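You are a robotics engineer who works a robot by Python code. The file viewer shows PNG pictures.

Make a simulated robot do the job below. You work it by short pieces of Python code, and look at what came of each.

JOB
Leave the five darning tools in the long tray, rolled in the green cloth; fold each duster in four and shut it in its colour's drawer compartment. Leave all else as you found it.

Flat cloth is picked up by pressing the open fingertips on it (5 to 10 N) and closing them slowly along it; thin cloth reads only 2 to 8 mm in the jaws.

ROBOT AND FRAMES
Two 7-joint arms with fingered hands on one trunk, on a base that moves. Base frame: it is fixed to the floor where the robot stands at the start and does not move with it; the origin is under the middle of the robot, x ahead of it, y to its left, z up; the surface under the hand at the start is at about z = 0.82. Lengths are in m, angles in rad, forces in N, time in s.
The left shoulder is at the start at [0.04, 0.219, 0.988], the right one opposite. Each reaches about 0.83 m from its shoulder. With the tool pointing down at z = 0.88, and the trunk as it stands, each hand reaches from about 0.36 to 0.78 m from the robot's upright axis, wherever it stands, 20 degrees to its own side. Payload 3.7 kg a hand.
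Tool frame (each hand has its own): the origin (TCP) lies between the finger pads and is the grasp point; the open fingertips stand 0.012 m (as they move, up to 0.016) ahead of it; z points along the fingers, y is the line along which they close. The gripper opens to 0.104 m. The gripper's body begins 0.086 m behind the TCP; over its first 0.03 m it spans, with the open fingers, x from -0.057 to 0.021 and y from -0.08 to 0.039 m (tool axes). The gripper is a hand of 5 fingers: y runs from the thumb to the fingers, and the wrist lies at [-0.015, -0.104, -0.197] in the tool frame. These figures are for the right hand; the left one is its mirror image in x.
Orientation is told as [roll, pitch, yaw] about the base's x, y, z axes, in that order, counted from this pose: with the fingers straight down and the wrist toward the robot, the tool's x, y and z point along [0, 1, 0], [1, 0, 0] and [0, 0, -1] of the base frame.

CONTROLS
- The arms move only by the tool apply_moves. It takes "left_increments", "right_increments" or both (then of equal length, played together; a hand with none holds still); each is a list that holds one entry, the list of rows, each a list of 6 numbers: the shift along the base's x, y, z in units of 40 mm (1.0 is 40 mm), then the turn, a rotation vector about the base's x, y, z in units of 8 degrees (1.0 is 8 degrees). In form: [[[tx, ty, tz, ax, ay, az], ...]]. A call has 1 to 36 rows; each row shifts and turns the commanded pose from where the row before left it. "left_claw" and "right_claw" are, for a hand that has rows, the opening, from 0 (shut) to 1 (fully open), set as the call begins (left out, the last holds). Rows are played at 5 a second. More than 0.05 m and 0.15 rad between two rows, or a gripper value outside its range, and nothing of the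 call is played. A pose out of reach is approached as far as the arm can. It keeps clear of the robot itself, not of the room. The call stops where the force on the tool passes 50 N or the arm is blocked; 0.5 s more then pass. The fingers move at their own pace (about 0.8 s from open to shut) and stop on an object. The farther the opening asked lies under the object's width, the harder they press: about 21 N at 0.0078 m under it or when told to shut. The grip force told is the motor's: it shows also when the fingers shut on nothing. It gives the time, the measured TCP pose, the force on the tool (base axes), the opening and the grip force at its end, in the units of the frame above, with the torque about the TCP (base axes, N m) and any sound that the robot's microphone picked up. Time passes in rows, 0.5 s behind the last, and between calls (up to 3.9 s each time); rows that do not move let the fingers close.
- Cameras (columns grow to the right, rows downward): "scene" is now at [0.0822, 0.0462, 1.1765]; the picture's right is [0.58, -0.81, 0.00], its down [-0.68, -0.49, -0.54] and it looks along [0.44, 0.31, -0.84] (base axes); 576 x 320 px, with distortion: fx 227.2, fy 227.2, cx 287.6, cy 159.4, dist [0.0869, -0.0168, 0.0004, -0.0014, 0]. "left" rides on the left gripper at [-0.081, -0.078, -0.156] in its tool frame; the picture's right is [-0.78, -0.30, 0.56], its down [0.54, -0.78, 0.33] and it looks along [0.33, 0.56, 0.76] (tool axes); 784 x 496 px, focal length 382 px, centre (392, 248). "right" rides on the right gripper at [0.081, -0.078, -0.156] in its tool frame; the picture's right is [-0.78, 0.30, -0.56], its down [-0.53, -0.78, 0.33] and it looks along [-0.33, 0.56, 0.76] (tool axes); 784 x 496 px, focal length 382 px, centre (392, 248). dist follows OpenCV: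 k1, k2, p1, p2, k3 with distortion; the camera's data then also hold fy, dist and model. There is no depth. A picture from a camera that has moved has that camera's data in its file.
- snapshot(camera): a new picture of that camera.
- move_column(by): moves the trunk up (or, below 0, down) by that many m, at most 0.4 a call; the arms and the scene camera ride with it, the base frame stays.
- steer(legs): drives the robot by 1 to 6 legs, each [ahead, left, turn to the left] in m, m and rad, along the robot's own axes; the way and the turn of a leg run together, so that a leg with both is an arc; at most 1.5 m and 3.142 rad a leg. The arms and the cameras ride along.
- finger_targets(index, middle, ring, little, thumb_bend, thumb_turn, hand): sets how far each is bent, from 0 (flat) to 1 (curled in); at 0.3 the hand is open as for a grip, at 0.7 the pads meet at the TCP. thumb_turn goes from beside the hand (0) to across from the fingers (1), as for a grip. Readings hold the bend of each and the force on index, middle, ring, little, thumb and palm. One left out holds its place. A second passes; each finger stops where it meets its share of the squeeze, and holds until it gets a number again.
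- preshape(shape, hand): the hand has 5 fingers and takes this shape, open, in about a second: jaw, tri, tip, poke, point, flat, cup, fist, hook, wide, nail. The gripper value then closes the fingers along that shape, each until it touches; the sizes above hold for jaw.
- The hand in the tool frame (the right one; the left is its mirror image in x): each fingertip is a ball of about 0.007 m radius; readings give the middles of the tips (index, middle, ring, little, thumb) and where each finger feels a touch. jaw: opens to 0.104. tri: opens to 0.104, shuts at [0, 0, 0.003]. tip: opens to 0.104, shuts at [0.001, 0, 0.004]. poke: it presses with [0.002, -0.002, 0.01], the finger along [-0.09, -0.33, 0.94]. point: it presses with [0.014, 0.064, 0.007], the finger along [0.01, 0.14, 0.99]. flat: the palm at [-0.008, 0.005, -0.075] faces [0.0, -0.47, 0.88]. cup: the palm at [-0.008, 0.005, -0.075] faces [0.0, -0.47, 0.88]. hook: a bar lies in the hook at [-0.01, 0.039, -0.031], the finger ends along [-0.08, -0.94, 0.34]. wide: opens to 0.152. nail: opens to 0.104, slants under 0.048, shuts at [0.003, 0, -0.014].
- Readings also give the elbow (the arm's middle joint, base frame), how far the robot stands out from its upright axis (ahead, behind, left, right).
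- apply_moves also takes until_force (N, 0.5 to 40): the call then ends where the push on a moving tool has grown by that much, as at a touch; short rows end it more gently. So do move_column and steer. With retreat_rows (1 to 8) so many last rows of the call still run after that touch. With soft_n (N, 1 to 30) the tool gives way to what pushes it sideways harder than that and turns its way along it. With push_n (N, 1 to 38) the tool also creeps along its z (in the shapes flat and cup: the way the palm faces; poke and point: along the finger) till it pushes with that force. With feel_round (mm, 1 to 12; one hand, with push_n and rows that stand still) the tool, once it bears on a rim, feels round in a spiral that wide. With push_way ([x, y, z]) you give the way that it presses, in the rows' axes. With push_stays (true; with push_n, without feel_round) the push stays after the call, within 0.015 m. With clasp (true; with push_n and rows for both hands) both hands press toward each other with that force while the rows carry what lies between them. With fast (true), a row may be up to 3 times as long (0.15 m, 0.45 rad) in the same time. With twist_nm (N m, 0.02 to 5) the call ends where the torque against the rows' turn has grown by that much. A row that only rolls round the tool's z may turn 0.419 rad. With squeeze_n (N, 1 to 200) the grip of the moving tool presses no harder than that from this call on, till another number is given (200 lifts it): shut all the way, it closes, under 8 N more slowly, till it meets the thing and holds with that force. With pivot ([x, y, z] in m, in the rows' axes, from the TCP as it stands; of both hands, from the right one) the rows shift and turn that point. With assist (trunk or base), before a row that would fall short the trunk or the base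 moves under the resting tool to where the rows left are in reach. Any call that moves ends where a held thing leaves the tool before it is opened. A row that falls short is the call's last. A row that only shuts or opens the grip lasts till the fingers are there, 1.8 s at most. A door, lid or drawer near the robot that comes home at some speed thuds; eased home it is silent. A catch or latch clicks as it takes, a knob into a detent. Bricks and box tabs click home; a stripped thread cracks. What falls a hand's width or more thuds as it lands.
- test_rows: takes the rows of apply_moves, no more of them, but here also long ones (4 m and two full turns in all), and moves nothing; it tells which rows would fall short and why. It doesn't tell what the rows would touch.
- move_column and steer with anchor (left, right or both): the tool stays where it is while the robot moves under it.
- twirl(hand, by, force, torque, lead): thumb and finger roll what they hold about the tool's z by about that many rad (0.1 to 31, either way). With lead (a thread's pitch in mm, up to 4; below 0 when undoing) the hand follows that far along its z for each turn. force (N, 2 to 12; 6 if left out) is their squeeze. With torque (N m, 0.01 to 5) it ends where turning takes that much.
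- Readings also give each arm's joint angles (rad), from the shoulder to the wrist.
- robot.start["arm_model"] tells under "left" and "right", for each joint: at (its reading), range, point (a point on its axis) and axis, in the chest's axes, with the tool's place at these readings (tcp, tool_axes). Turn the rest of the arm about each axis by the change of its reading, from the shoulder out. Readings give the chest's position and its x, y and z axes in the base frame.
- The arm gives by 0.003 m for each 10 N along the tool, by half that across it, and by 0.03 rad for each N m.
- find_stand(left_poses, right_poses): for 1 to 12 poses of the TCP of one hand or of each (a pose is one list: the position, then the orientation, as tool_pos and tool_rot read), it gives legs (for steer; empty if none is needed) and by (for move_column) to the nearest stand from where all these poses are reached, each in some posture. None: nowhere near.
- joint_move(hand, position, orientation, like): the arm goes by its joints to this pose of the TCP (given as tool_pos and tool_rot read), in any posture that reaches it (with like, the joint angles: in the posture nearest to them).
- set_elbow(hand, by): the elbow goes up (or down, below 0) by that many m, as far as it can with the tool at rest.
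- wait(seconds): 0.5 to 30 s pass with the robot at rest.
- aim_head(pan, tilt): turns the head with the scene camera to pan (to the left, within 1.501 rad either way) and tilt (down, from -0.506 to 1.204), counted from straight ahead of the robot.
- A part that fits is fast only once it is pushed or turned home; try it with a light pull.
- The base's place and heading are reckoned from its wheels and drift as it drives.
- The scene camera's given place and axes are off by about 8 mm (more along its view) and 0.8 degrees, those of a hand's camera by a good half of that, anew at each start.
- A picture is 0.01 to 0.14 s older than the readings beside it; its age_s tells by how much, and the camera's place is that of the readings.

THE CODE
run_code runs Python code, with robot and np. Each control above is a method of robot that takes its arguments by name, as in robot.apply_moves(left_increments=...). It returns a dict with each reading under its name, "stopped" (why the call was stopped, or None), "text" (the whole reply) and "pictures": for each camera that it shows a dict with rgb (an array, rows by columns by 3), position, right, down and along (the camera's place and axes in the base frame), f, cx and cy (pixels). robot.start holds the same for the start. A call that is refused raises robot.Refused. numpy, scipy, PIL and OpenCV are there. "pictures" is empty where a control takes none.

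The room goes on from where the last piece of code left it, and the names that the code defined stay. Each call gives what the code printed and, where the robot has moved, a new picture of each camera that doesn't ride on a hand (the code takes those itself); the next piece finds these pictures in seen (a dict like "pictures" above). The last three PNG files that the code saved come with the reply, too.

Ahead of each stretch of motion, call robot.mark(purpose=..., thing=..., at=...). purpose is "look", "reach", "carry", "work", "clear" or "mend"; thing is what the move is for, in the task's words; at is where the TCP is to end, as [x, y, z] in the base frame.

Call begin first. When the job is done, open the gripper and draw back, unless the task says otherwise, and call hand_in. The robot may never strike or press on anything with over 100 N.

Request:
begin()

```text
The code runs in /workdir/runs/start0.
time_s: 0.0
left_tool_pos: [0.3571, 0.3951, 0.9216]
left_tool_rot: [-0.003, 0.001, -0.001]
left_ft_force: [-0.4, -0.5, 0.3]
left_ft_torque: [-0.01, 0.01, -0.02]
left_gripper_width: 0.1037
left_grip_force: 0.0
left_shape: jaw
left_bend: [0.3, 0.3, 0.3, 0.3, 0.3, 0.97]
left_finger forces: [0.0, 0.0, 0.0, 0.0, 0.1, 0.1]
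left_fingertips: [[-0.0067, 0.0574, 0.0033], [0.0108, 0.0591, 0.0039], [0.0273, 0.0594, -0.0006], [0.0428, 0.0573, -0.0204], [0.0003, -0.059, 0.0022]]
left_joint angles: [0.096, 1.356, 0.585, 2.201, 1.438, -1.698, 0.506]
left_elbow: [0.0621, 0.5297, 0.9309]
right_tool_pos: [0.492, 0.0217, 0.9267]
right_tool_rot: [-0.001, 0.001, 0.001]
right_ft_force: [-0.5, -0.2, 1.3]
right_ft_torque: [-0.01, -0.01, 0.03]
right_gripper_width: 0.1036
right_grip_force: 0.1
right_shape: jaw
right_bend: [0.3, 0.3, 0.3, 0.3, 0.3, 0.97]
right_finger forces: [0.0, 0.0, 0.0, 0.1, 0.0, 0.0]
right_fingertips: [[0.0063, 0.0574, 0.003], [-0.0113, 0.0586, 0.0044], [-0.0285, 0.0595, 0.0003], [-0.0427, 0.0575, -0.0194], [-0.0005, -0.0597, 0.0016]]
right_joint angles: [1.682, 0.22, -1.253, 1.693, -2.077, 1.794, -1.81]
right_elbow: [0.3508, -0.269, 1.0266]
trunk travel left (down, up): [-0.225, 0.246]
robot x, y, heading: [0.0015, -0.0004, 0.002]
stands out: [0.567, 0.428, 0.604, 0.331]
chest position: [0.0014, 0.002, 0.9872]
chest axes: [[1.0, 0.0, -0.0008], [0.0, 1.0, -0.002], [0.0008, 0.002, 1.0]]
head pan, tilt: [0.623, 0.998]
at 0 s; pictures: scene
```

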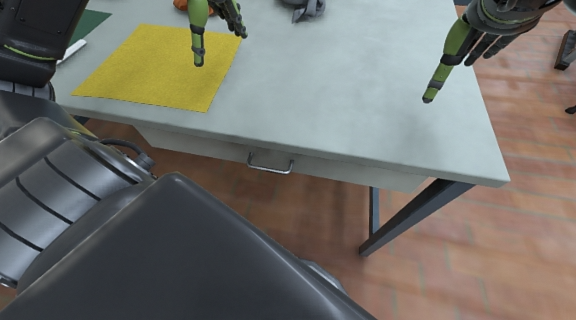

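```python
import numpy as np, cv2, json
from PIL import Image
print(robot.start.keys())
for k,v in robot.start.items():
    if k not in('pictures','text'): print(k, v)
print({k:v for k,v in robot.start['pictures']['scene'].items() if k!='rgb'})
def save(p,name,s=1):
    im=Image.fromarray(p['rgb'] if isinstance(p,dict) else p)
    if s!=1: im=im.resize((int(im.width*s),int(im.height*s)),Image.LANCZOS)
    im.save(name)
r=robot.snapshot(camera='left'); print(r.keys()); pl=r['pictures']['left']; save(pl,'l.png')
r=robot.snapshot(camera='right'); pr=r['pictures']['right']; save(pr,'r.png')
save(robot.start['pictures']['scene'],'s.png',2.5)
```

```text
dict_keys(['stopped', 'text', 'time_s', 'left_tool_pos', 'left_tool_rot', 'left_ft_force', 'left_ft_torque', 'left_gripper_width', 'left_grip_force', 'left_shape', 'left_bend', 'left_finger forces', 'left_fingertips', 'left_joint angles', 'left_elbow', 'right_tool_pos', 'right_tool_rot', 'right_ft_force', 'right_ft_torque', 'right_gripper_width', 'right_grip_force', 'right_shape', 'right_bend', 'right_finger forces', 'right_fingertips', 'right_joint angles', 'right_elbow', 'trunk travel left (down, up)', 'robot x, y, heading', 'stands out', 'chest position', 'chest axes', 'head pan, tilt', 'pictures', 'arm_model'])
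stopped None
time_s 0.0
left_tool_pos [0.3571, 0.3951, 0.9216]
left_tool_rot [-0.003, 0.001, -0.001]
left_ft_force [-0.4, -0.5, 0.3]
left_ft_torque [-0.01, 0.01, -0.02]
left_gripper_width 0.1037
left_grip_force 0.0
left_shape jaw
left_bend [0.3, 0.3, 0.3, 0.3, 0.3, 0.97]
left_finger forces [0.0, 0.0, 0.0, 0.0, 0.1, 0.1]
left_fingertips [[-0.0067, 0.0574, 0.0033], [0.0108, 0.0591, 0.0039], [0.0273, 0.0594, -0.0006], [0.0428, 0.0573, -0.0204], [0.0003, -0.059, 0.0022]]
left_joint angles [0.096, 1.356, 0.585, 2.201, 1.438, -1.698, 0.506]
left_elbow [0.0621, 0.5297, 0.9309]
right_tool_pos [0.492, 0.0217, 0.9267]
right_tool_rot [-0.001, 0.001, 0.001]
right_ft_force [-0.5, -0.2, 1.3]
right_ft_torque [-0.01, -0.01, 0.03]
right_gripper_width 0.1036
right_grip_force 0.1
right_shape jaw
right_bend [0.3, 0.3, 0.3, 0.3, 0.3, 0.97]
right_finger forces [0.0, 0.0, 0.0, 0.1, 0.0, 0.0]
right_fingertips [[0.0063, 0.0574, 0.003], [-0.0113, 0.0586, 0.0044], [-0.0285, 0.0595, 0.0003], [-0.0427, 0.0575, -0.0194], [-0.0005, -0.0597, 0.0016]]
right_joint angles [1.682, 0.22, -1.253, 1.693, -2.077, 1.794, -1.81]
right_elbow [0.3508, -0.269, 1.0266]
trunk travel left (down, up) [-0.225, 0.246]
robot x, y, heading [0.0015, -0.0004, 0.002]
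stands out [0.567, 0.428, 0.604, 0.331]
chest position [0.0014, 0.002, 0.9872]
chest axes [[1.0, 0.0, -0.0008], [0.0, 1.0, -0.002], [0.0008, 0.002, 1.0]]
head pan, tilt [0.623, 0.998]
arm_model {'left': {'at': [0.09634, 1.3563, 0.58538, 2.20138, 1.43745, -1.69855, 0.50527], 'range': [[-1.15192, 2.96706], [-0.40143, 2.56563], [-2.56563, 2.56563], [0.03491, 2.51327], [-2.86234, 2.86234], [-2.00713, 2.00713], [-3.00197, 3.00197]], 'point': [[0.0392, 0.1487, 0.0009], [0.0392, 0.2172, 0.001], [0.0412, 0.3102, -0.0189], [0.0613, 0.5296, -0.0532], [0.1285, 0.5016, 0.0091], [0.251, 0.4055, 0.1332], [0.2842, 0.4056, 0.0893]], 'axis': [[0.0, -1.0, -0.002], [0.9953, -0.0002, 0.0969], [-0.0206, -0.9775, 0.2099], [0.6289, -0.1759, -0.7573], [-0.6156, 0.4823, -0.6232], [-0.3871, -0.8739, -0.294], [-0.6024, -0.0017, 0.7982]], 'slides': [False, False, False, False, False, False, False], 'tcp': [0.3556, 0.391, -0.064], 'tool_axes': [[0.0008, 1.0, 0.0028], [1.0, -0.0008, 0.0007], [0.0007, 0.0028, -1.0]]}, 'right': {'at': [1.6825, 0.22026, -1.2535, 1.69297, -2.07712, 1.79437, -1.8106], 'range': [[-1.15192, 2.96706], [-0.40143, 2.56563], [-2.56563, 2.56563], [0.03491, 2.51327], [-2.86234, 2.86234], [-2.00713, 2.00713], [-3.00197, 3.00197]], 'point': [[0.0392, -0.1525, 0.0003], [0.0392, -0.2211, 0.0002], [0.1315, -0.2419, 0.0106], [0.3502, -0.2719, 0.0415], [0.3747, -0.1853, 0.0744], [0.385, 0.003, 0.138], [0.4182, 0.0032, 0.0941]], 'axis': [[0.0, -1.0, -0.002], [0.1123, 0.0019, -0.9937], [0.9697, -0.2187, 0.1092], [-0.1745, -0.3063, 0.9358], [0.0518, 0.9462, 0.3194], [-0.7753, 0.2397, -0.5843], [0.6023, 0.0022, -0.7983]], 'slides': [False, False, False, False, False, False, False], 'tcp': [0.4896, 0.0186, -0.0591], 'tool_axes': [[0.0004, 1.0, 0.003], [1.0, -0.0004, 0.0006], [0.0006, 0.003,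 -1.0]]}}
{'position': array([0.0822, 0.0462, 1.1765]), 'right': array([ 0.5828, -0.8126,  0.0011]), 'down': array([-0.6836, -0.4911, -0.5399]), 'along': array([ 0.4393,  0.3139, -0.8417]), 'f': 227.2, 'cx': 287.6, 'cy': 159.4, 'fy': 227.2, 'dist': array([ 0.0869, -0.0168,  0.0004, -0.0014,  0.    ]), 'model': 'radial', 'age_s': 0.053}
dict_keys(['stopped', 'text', 'taken', 'pictures'])
at 0 s; pictures: l.png, r.png, s.png
```

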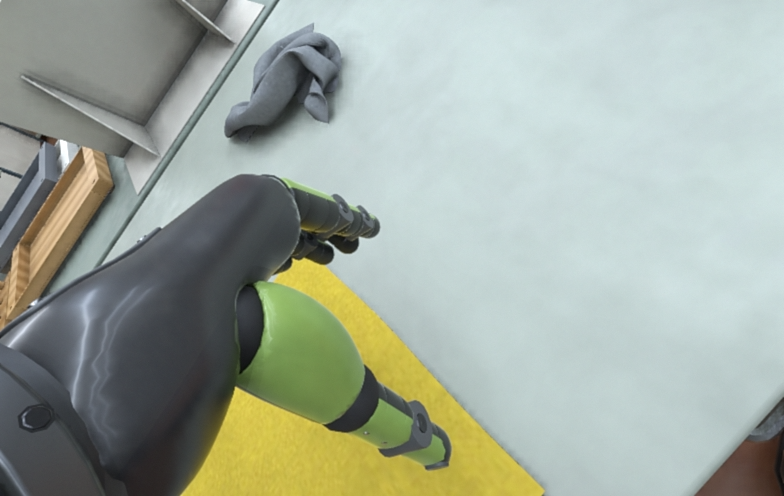

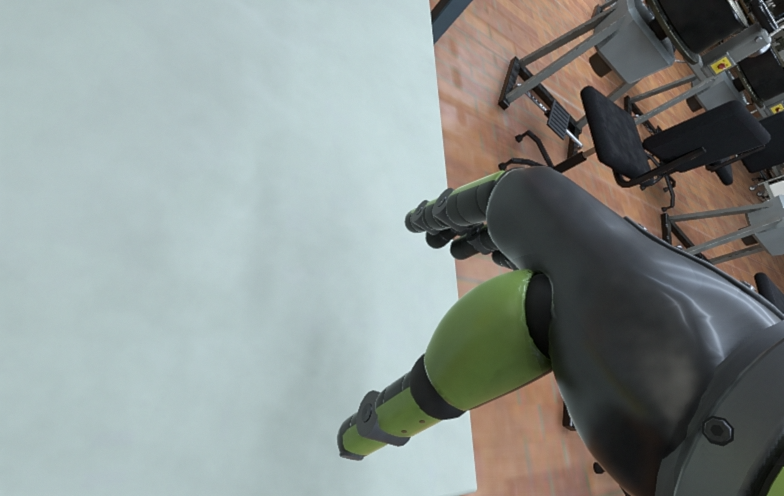

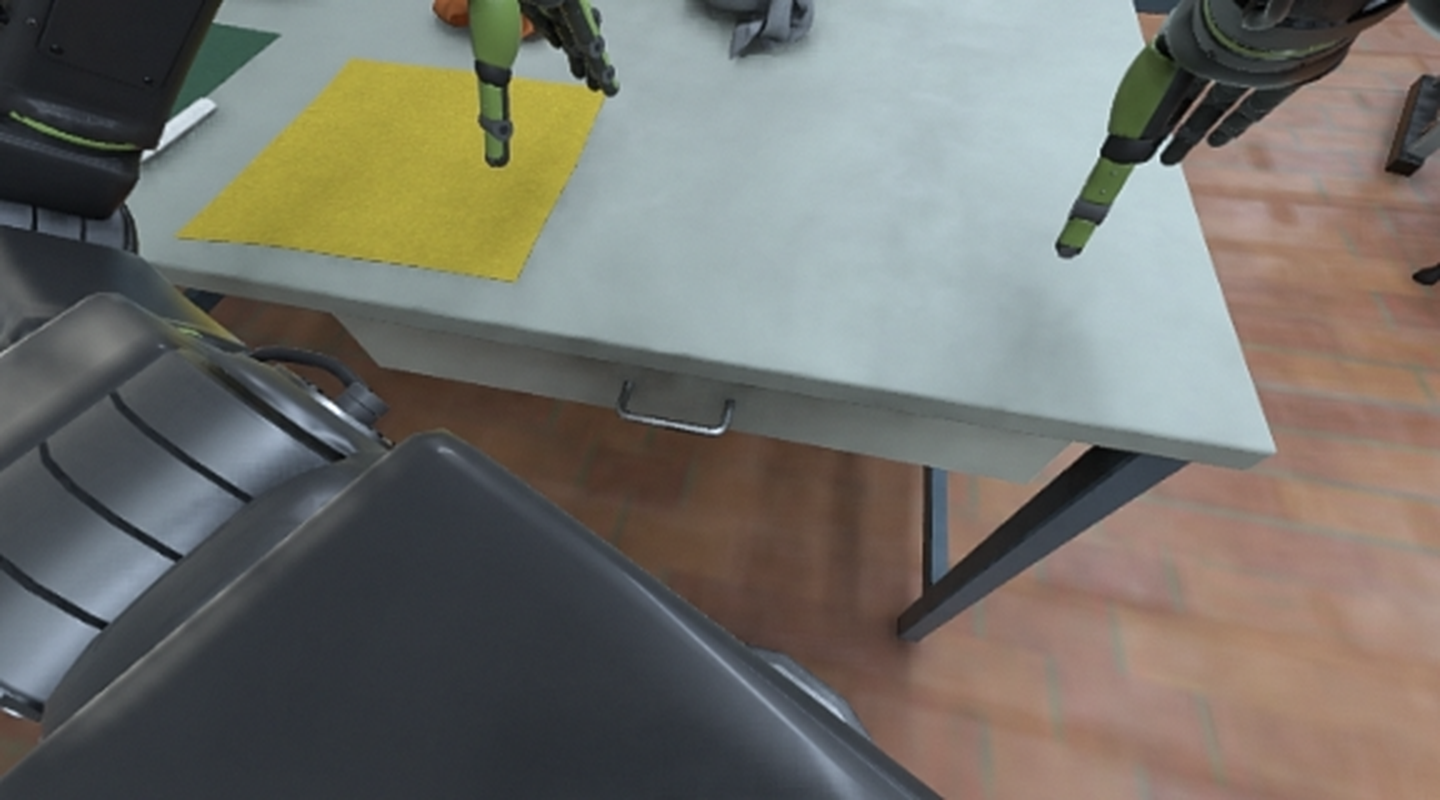

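```python
from scipy.spatial.transform import Rotation as Rot
def ray(p,u,v):
    if 'dist' in p and p.get('dist') is not None:
        K=np.array([[p['f'],0,p['cx']],[0,p.get('fy',p['f']),p['cy']],[0,0,1]])
        x,y=cv2.undistortPoints(np.array([[[u,v]]],float),K,np.array(p['dist'],float))[0,0]
    else:
        x,y=(u-p['cx'])/p['f'],(v-p['cy'])/p['f']
    d=x*np.array(p['right'])+y*np.array(p['down'])+np.array(p['along'])
    return np.array(p['position']),d/np.linalg.norm(d)
def onz(p,u,v,z=0.82):
    o,d=ray(p,u,v); return o+d*(z-o[2])/d[2]
def proj(p,P):
    P=np.atleast_2d(np.array(P,float))-np.array(p['position'])
    c=np.stack([P@p['right'],P@p['down'],P@p['along']],1)
    x=c[:,0]/c[:,2]; y=c[:,1]/c[:,2]
    if 'dist' in p and p.get('dist') is not None:
        k1,k2,p1,p2,k3=p['dist']; r2=x*x+y*y; k=1+k1*r2+k2*r2**2+k3*r2**3
        x,y=x*k+2*p1*x*y+p2*(r2+2*x*x), y*k+p1*(r2+2*y*y)+2*p2*x*y
    uv=np.stack([x*p['f']+p['cx'],y*p.get('fy',p['f'])+p['cy']],1)
    uv[c[:,2]<=0]=-1e4
    return uv
def tri(obs):
    A=np.zeros((3,3));b=np.zeros(3);rs=[]
    for p,u,v in obs:
        o,d=ray(p,u,v);M=np.eye(3)-np.outer(d,d);A+=M;b+=M@o;rs.append((o,d))
    X=np.linalg.solve(A,b)
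    return X,[round(float(np.linalg.norm(np.cross(X-o,d))),4) for o,d in rs]
np.set_printoptions(precision=4,suppress=True,linewidth=160)
s0=robot.start['pictures']['scene']
for n,(u,v) in dict(c=(1275,452),e1=(140,262),e2=(1135,0),y1=(178,237),y2=(517,280),y3=(604,92),y4=(350,59),g=(281,35)).items():
    print(n,onz(s0,u/2.5,v/2.5))
robot.mark(purpose='look',thing='the table')
r=robot.aim_head(pan=0.75,tilt=0.5); s1=r['pictures']['scene'] if r['pictures'] else robot.snapshot(camera='scene')['pictures']['scene']
save(s1,'s1.png',2.5)
r=robot.aim_head(pan=1.3,tilt=0.5); s2=r['pictures']['scene'] if r['pictures'] else robot.snapshot(camera='scene')['pictures']['scene']
save(s2,'s2.png',2.5)
print(r['text'])
```

```text
c [ 0.4504 -0.1468  0.82  ]
e1 [0.1013 0.638  0.82  ]
e2 [1.0339 0.1031 0.82  ]
y1 [0.134  0.6439 0.82  ]
y2 [0.2654 0.3873 0.82  ]
y3 [0.5194 0.5142 0.82  ]
y4 [0.3938 0.7729 0.82  ]
g [0.3775 0.8697 0.82  ]
time_s: 2.7
left_tool_pos: [0.3569, 0.3955, 0.9213]
left_tool_rot: [-0.003, 0.001, -0.001]
left_ft_force: [-0.2, 0.6, 0.3]
left_ft_torque: [-0.02, -0.01, 0.0]
left_gripper_width: 0.1037
left_grip_force: 0.0
left_shape: jaw
left_bend: [0.3, 0.3, 0.3, 0.3, 0.3, 0.97]
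left_finger forces: [0.0, 0.1, 0.0, 0.0, 0.1, 0.1]
left_fingertips: [[-0.0067, 0.0574, 0.0033], [0.0108, 0.0591, 0.0039], [0.0273, 0.0594, -0.0006], [0.0428, 0.0573, -0.0204], [0.0003, -0.059, 0.0022]]
left_joint angles: [0.096, 1.354, 0.586, 2.201, 1.436, -1.7, 0.503]
left_elbow: [0.0621, 0.5297, 0.9309]
right_tool_pos: [0.4919, 0.0221, 0.9267]
right_tool_rot: [-0.001, 0.001, 0.001]
right_ft_force: [0.2, -0.3, -1.3]
right_ft_torque: [0.0, 0.02, -0.01]
right_gripper_width: 0.1036
right_grip_force: 0.0
right_shape: jaw
right_bend: [0.3, 0.3, 0.3, 0.3, 0.3, 0.97]
right_finger forces: [0.0, 0.0, 0.0, 0.0, 0.1, 0.0]
right_fingertips: [[0.0063, 0.0574, 0.003], [-0.0113, 0.0586, 0.0044], [-0.0285, 0.0595, 0.0003], [-0.0427, 0.0575, -0.0194], [-0.0005, -0.0597, 0.0016]]
right_joint angles: [1.682, 0.218, -1.253, 1.691, -2.077, 1.794, -1.812]
right_elbow: [0.3511, -0.2697, 1.0288]
trunk travel left (down, up): [-0.225, 0.246]
robot x, y, heading: [0.0015, -0.0004, 0.002]
stands out: [0.567, 0.428, 0.604, 0.33]
chest position: [0.0014, 0.0021, 0.9872]
chest axes: [[1.0, 0.0, -0.0008], [0.0, 1.0, -0.002], [0.0008, 0.002, 1.0]]
head pan, tilt: [1.299, 0.499]
at 3 s; pictures: scene, s1.png, s2.png
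```

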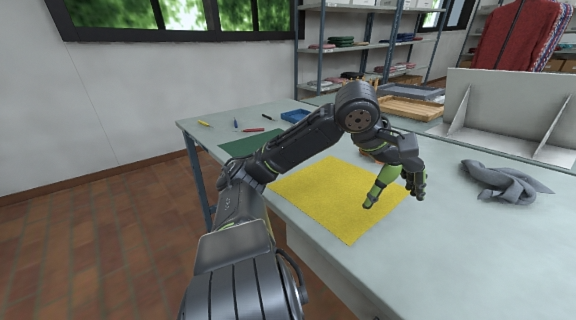

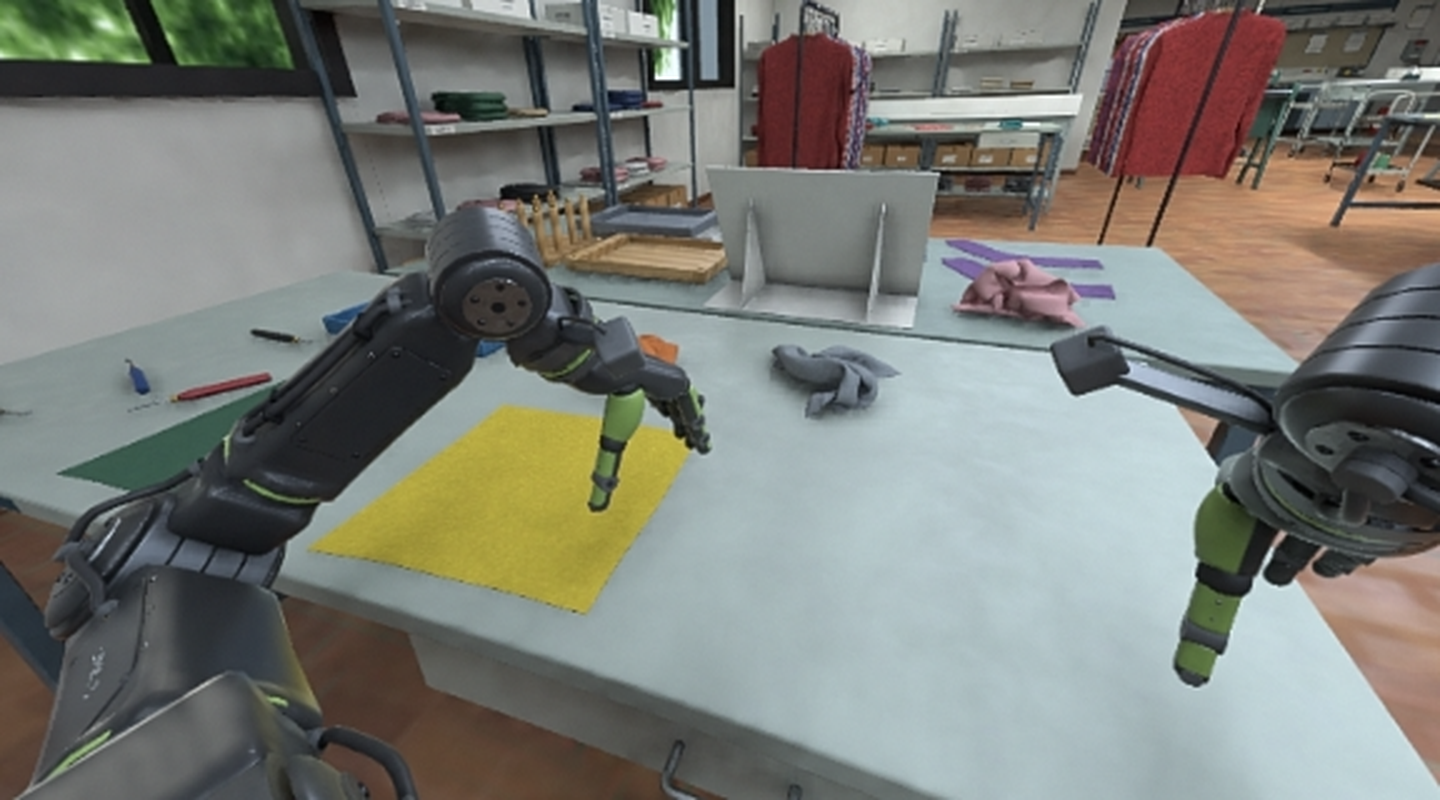

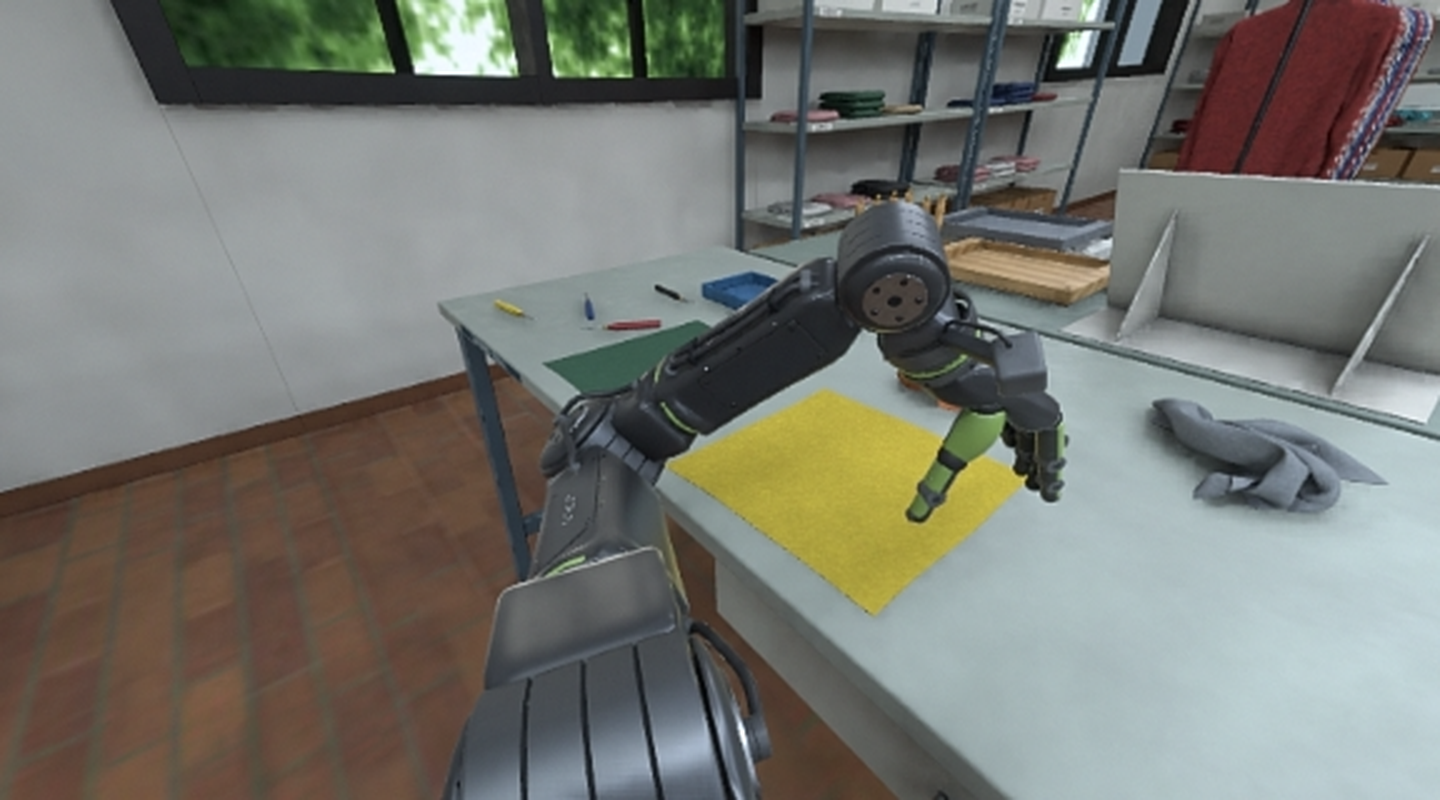

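```python
PSI=0.418
def T2B(P,psi=None):
    psi=PSI if psi is None else psi
    c,s=np.cos(psi),np.sin(psi); P=np.array(P,float)
    out=P.copy(); out[...,0]=c*P[...,0]-s*P[...,1]; out[...,1]=s*P[...,0]+c*P[...,1]; return out
def B2T(P): return T2B(P,-PSI)
from PIL import ImageDraw
def topdown(p,x0,x1,y0,y1,z=0.82,res=0.002,grid=0.1,name=None):
    xs=np.arange(x1,x0,-res); ys=np.arange(y1,y0,-res)
    X,Y=np.meshgrid(xs,ys,indexing='ij')
    P=T2B(np.stack([X,Y,np.full_like(X,z)],-1)).reshape(-1,3)
    uv=proj(p,P).reshape(*X.shape,2).astype(np.float32)
    # mask far-off-axis rays
    d=P-np.array(p['position']); ca=(d@p['along'])/np.linalg.norm(d,axis=1)
    uv[(ca<0.5).reshape(X.shape)]=-1e4
    im=cv2.remap(p['rgb'],uv[...,0],uv[...,1],cv2.INTER_CUBIC)
    I=Image.fromarray(im); D=ImageDraw.Draw(I,'RGBA')
    if grid:
        for x in np.arange(np.ceil(x0/grid)*grid,x1,grid):
            r=(x1-x)/res; D.line([(0,r),(I.width,r)],fill=(255,0,0,60)); D.text((2,r+1),'%.2f'%x,fill=(255,0,0,255))
        for y in np.arange(np.ceil(y0/grid)*grid,y1,grid):
            c=(y1-y)/res; D.line([(c,0),(c,I.height)],fill=(255,0,0,60)); D.text((c+2,2),'%.2f'%y,fill=(255,0,0,255))
    if name: I.save(name)
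    return I
topdown(s1,0.2,1.3,-0.5,1.7,name='t1.png');topdown(s2,0.2,1.3,-0.5,1.7,name='t2.png');topdown(s0,0.2,1.3,-0.5,1.7,name='t0.png')
```

```text
at 3 s; pictures: t1.png, t2.png, t0.png
```

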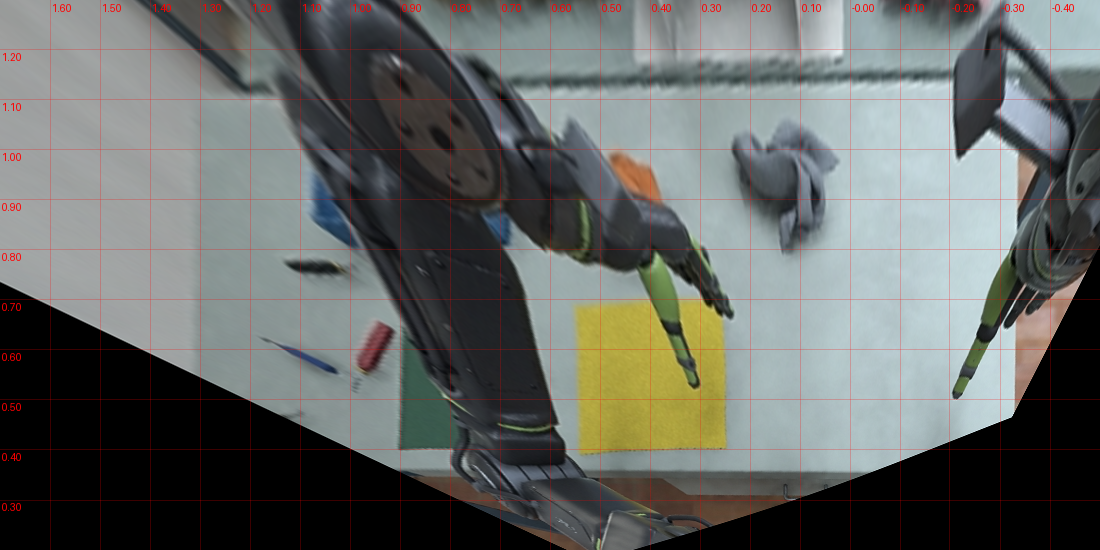

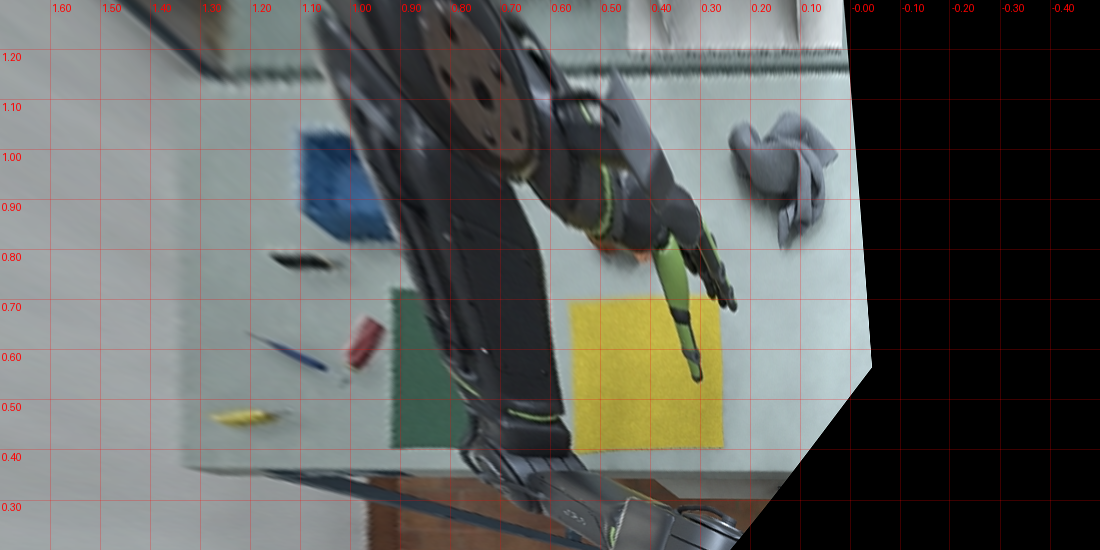

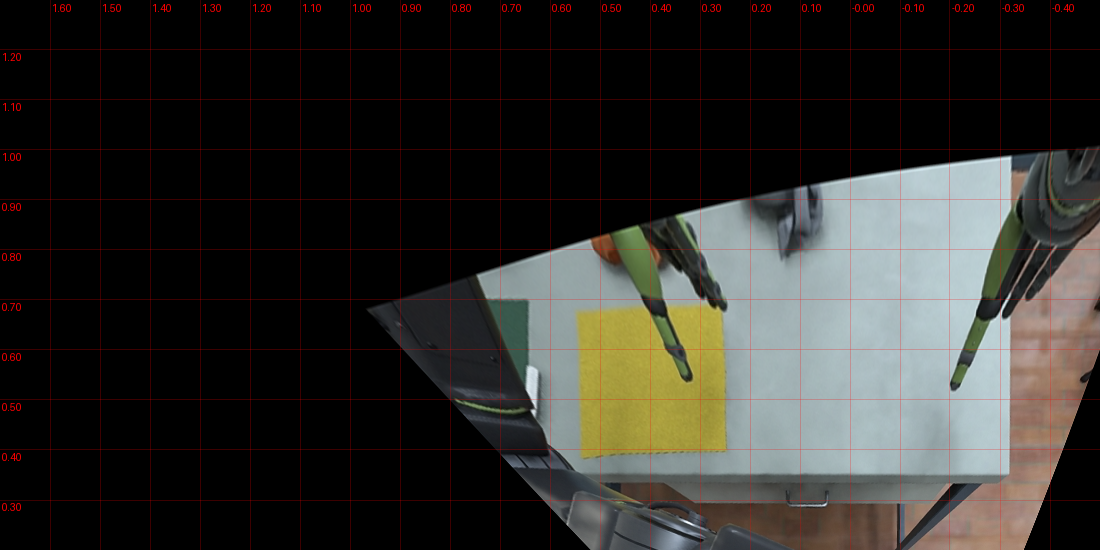

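```python
LAST={}
def st(r,keys=('stopped',)):
    global LAST
    LAST=r
    s='t=%.1f stop=%s'%(r['time_s'],r.get('stopped'))
    for h in('left','right'):
        s+='\n %s T%s rot%s F%s w=%.4f g=%.1f ff=%s'%(h[0],np.round(B2T(r[h+'_tool_pos']),4),np.round(r[h+'_tool_rot'],3),np.round(B2T(r[h+'_ft_force']),1),r[h+'_gripper_width'],r[h+'_grip_force'],r[h+'_finger forces'])
    extra=[l for l in r['text'].split('\n') if l.split(':')[0] not in r and l.strip()]
    if extra: s+='\n '+' | '.join(extra)
    for k in r:
        if k not in robot.start and k not in ('taken',): s+='\n %s: %s'%(k,r[k])
    print(s); return r
def base_T(r=None):
    r=r or LAST; x,y,h=r['robot x, y, heading']; return np.r_[B2T([x,y,0])[:2],h-PSI]
def leg_to(X,Y,H=0.0,r=None):
    r=r or LAST; x,y,h=r['robot x, y, heading']; t=T2B([X,Y,0])[:2]-[x,y]
    c,s=np.cos(h),np.sin(h); d=np.array([c*t[0]+s*t[1],-s*t[0]+c*t[1]]); th=PSI+H-h
    if abs(th)>1e-4:
        V=np.array([[np.sin(th),-(1-np.cos(th))],[1-np.cos(th),np.sin(th)]])/th; d=np.linalg.solve(V,d)
    return [float(d[0]),float(d[1]),float(th)]
def snap(c,name=None,s=1):
    p=robot.snapshot(camera=c)['pictures'][c]
    if name: save(p,name,s)
    return p
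def mark(purpose,thing,atT=None):
    if atT is None: robot.mark(purpose=purpose,thing=thing)
    else: robot.mark(purpose=purpose,thing=thing,at=[float(v) for v in T2B(atT)])
mark('reach','darning tools')
r=st(robot.move_column(by=0.18))
leg=leg_to(0.0,0.88); print(leg)
r=st(robot.steer(legs=[leg])); print(base_T())
r=robot.aim_head(pan=0.0,tilt=0.8); s3=snap('scene','s3.png',2.5)
topdown(s3,0.25,1.2,0.1,1.5,res=0.00125,name='t3.png')
l3=snap('left','l3.png')
```

```text
t=5.5 stop=None
 l T[0.4866 0.2166 1.0994] rot[-0.003  0.001 -0.003] F[ 0.   0.8 -0.4] w=0.1037 g=0.0 ff=[0.0, 0.0, 0.1, 0.0, 0.0, 0.1]
 r T[ 0.4586 -0.1801  1.1058] rot[-0.001  0.001  0.001] F[-0.7 -0.9  0. ] w=0.1035 g=0.1 ff=[0.0, 0.1, 0.0, 0.1, 0.1, 0.0]
[-0.18443369013055771, 0.8679814751723562, 0.416]
t=11.0 stop=None
 l T[0.3554 1.3036 1.1006] rot[-0.002  0.002  0.425] F[ 0.3  0.6 -0.1] w=0.1037 g=0.0 ff=[0.1, 0.0, 0.1, 0.0, 0.1, 0.0]
 r T[0.492  0.9325 1.1074] rot[-0.001  0.002  0.424] F[-0.7 -0.3  0.2] w=0.1035 g=0.1 ff=[0.1, 0.0, 0.1, 0.0, 0.0, 0.0]
[0.0011 0.909  0.007 ]
at 13 s; pictures: scene, s3.png, t3.png, l3.png
```

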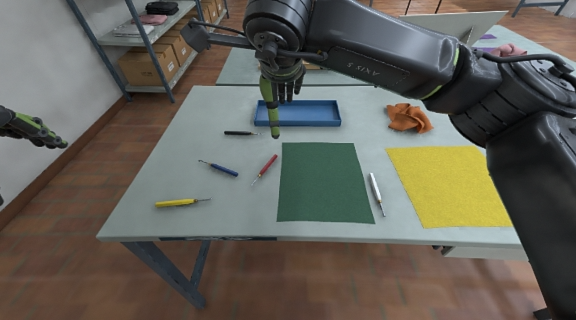

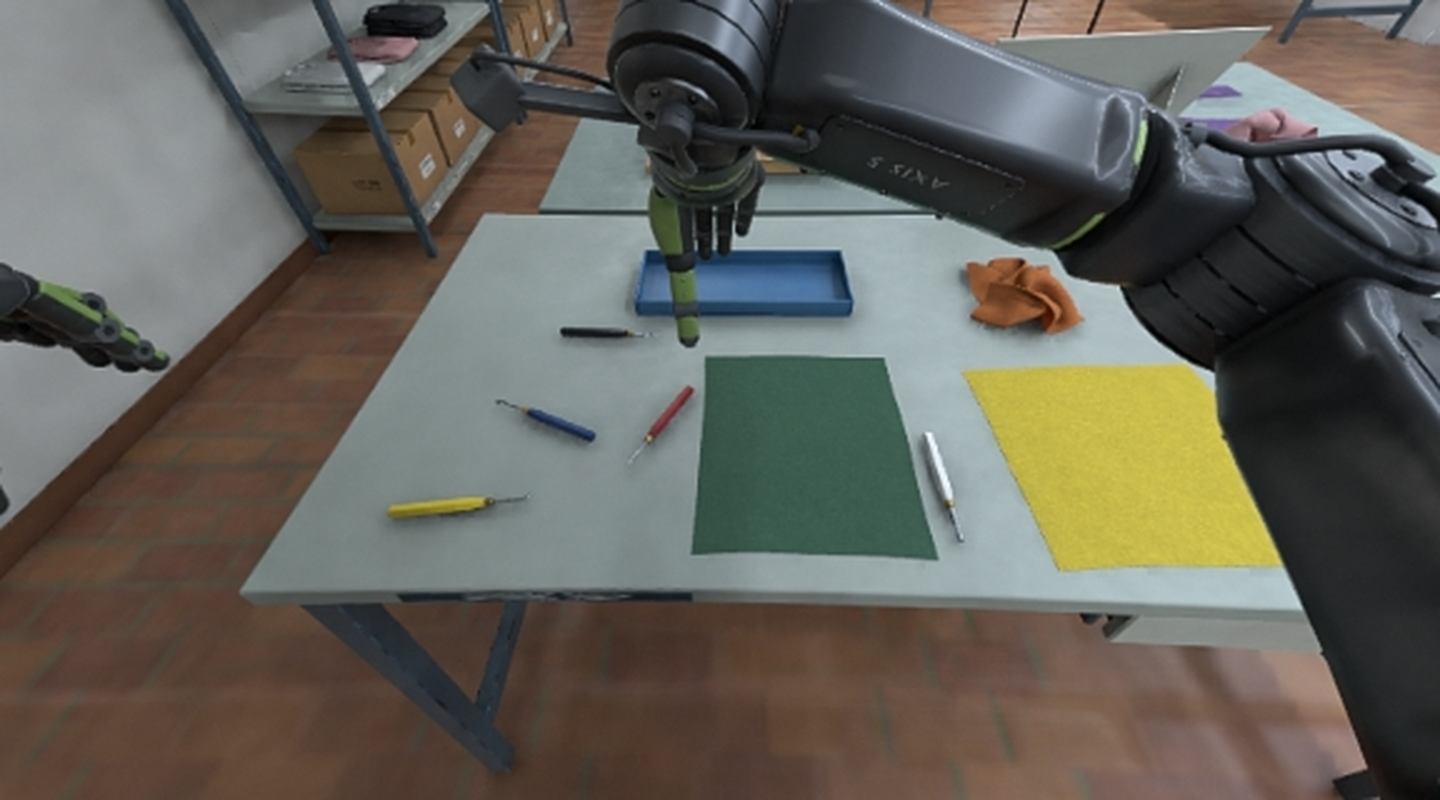

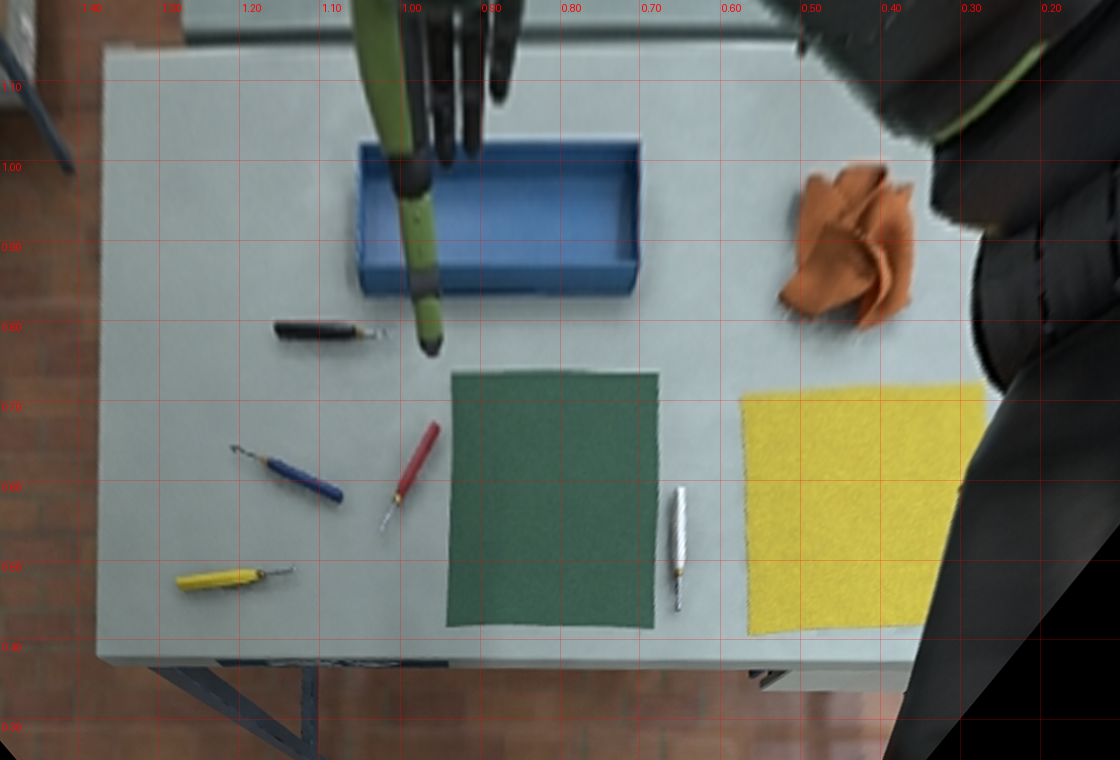

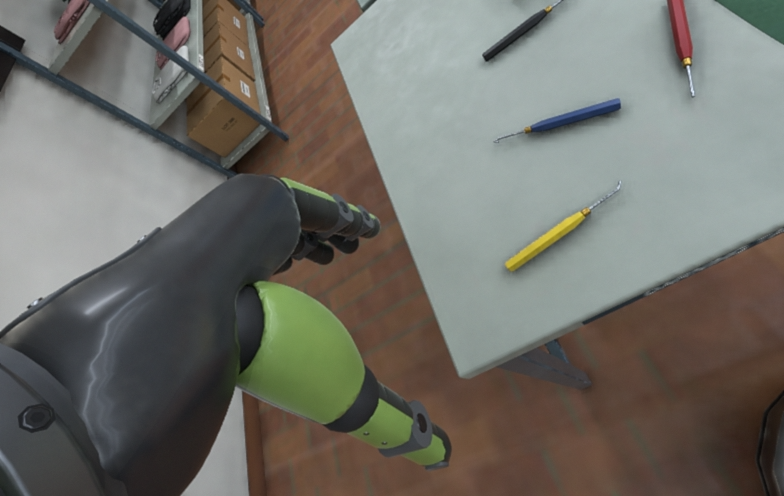

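```python
r3=snap('right','r3.png')
topdown(l3,0.3,0.9,0.8,1.45,z=0.828,res=0.0007,grid=0.05,name='tl.png')
topdown(s3,0.3,0.9,0.8,1.45,z=0.828,res=0.0007,grid=0.05,name='ts.png')
print(LAST['left_joint angles'],LAST['right_joint angles'],LAST['chest position'])
```

```text
[0.091, 1.365, 0.592, 2.199, 1.445, -1.695, 0.508] [1.688, 0.222, -1.253, 1.693, -2.072, 1.796, -1.812] [-0.3668, 0.8322, 1.1659]
at 13 s; pictures: r3.png, tl.png, ts.png
```

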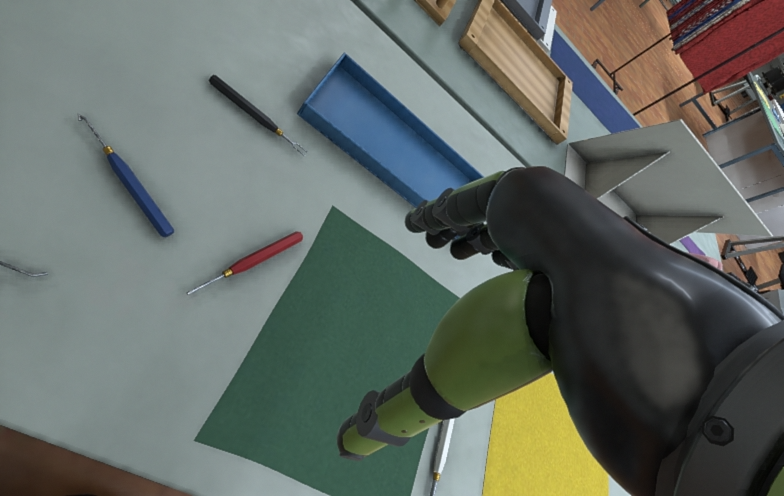

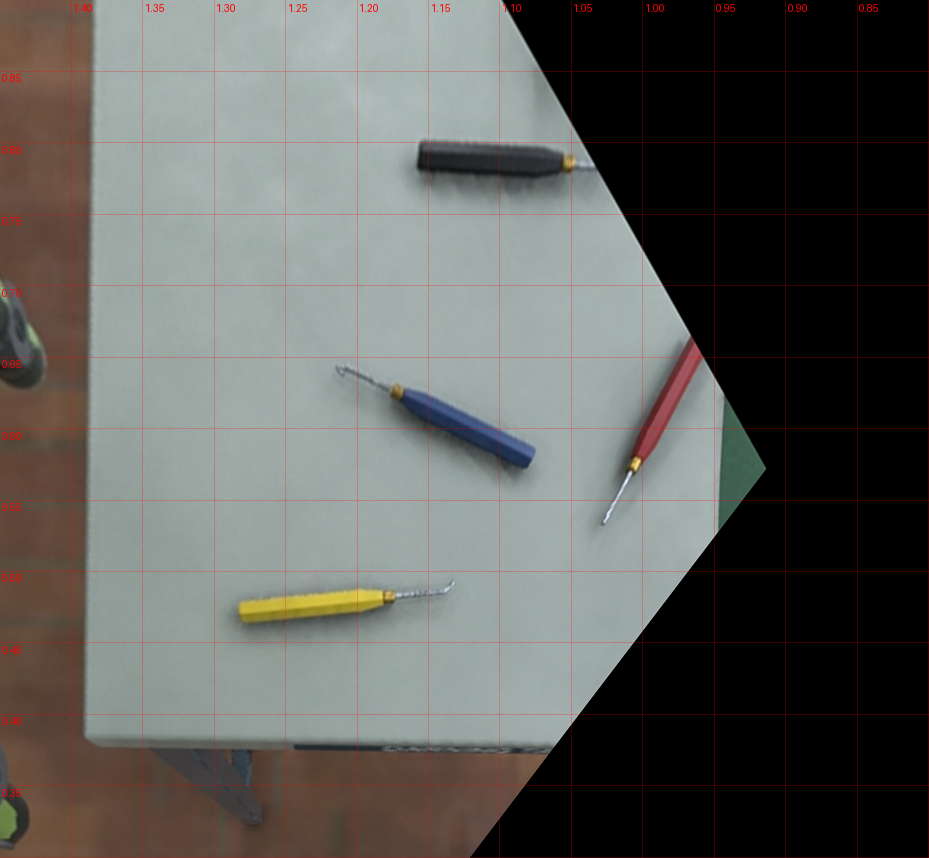

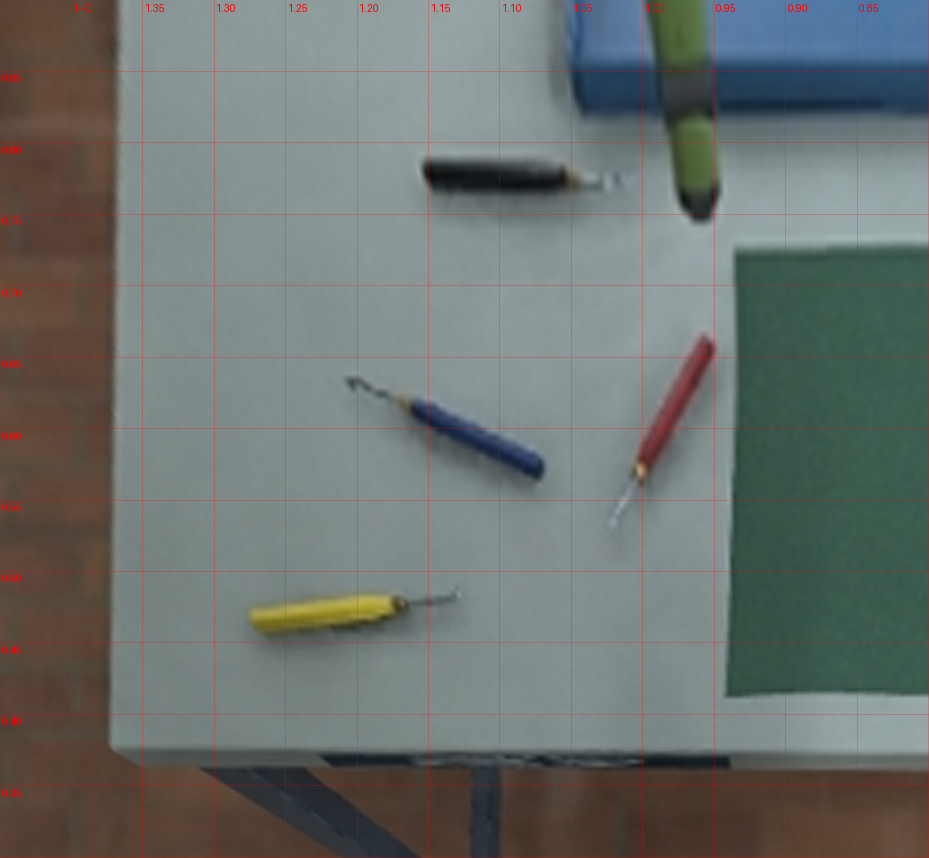

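```python
def blob(p,u,v,rad=7,kind='gold'):
    im=p['rgb'].astype(float); u0,v0=int(round(u)),int(round(v))
    w=im[v0-rad:v0+rad+1,u0-rad:u0+rad+1]
    s=np.clip(np.minimum(w[...,0],w[...,1]*1.3)-w[...,2]-25,0,None)
    Y,X=np.mgrid[v0-rad:v0+rad+1,u0-rad:u0+rad+1]
    return (s*X).sum()/s.sum(),(s*Y).sum()/s.sum()
F={'blue':[(l3,527,130),(r3,107,150),(s3,209.6,164)],'red':[(l3,688,62),(r3,228,273),(s3,259.5,175.5)],'black':[(l3,549,8),(r3,279,131),(s3,252.5,133)]}
for k,o in F.items():
    oo=[(p,*blob(p,u,v,4 if p is not s3 else 2)) for p,u,v in o]
    X,e=tri(oo); X2,e2=tri(oo[:2]); print(k,B2T(X),e,B2T(X2),e2)
topdown(r3,0.3,1.05,0.55,1.3,z=0.82,res=0.0008,grid=0.05,name='tr.png')
```

```text
code6:9: RuntimeWarning: invalid value encountered in scalar divide
  return (s*X).sum()/s.sum(),(s*Y).sum()/s.sum()
blue [nan nan nan] [nan, nan, nan] [0.633  1.1703 0.818 ] [0.0012, 0.0012]
red [0.5791 1.0009 0.8208] [0.0014, 0.0023, 0.0014] [0.5809 0.9995 0.8177] [0.0016, 0.0016]
black [nan nan nan] [nan, nan, nan] [0.7961 1.0476 0.8179] [0.0015, 0.0015]
at 13 s; pictures: tr.png
```

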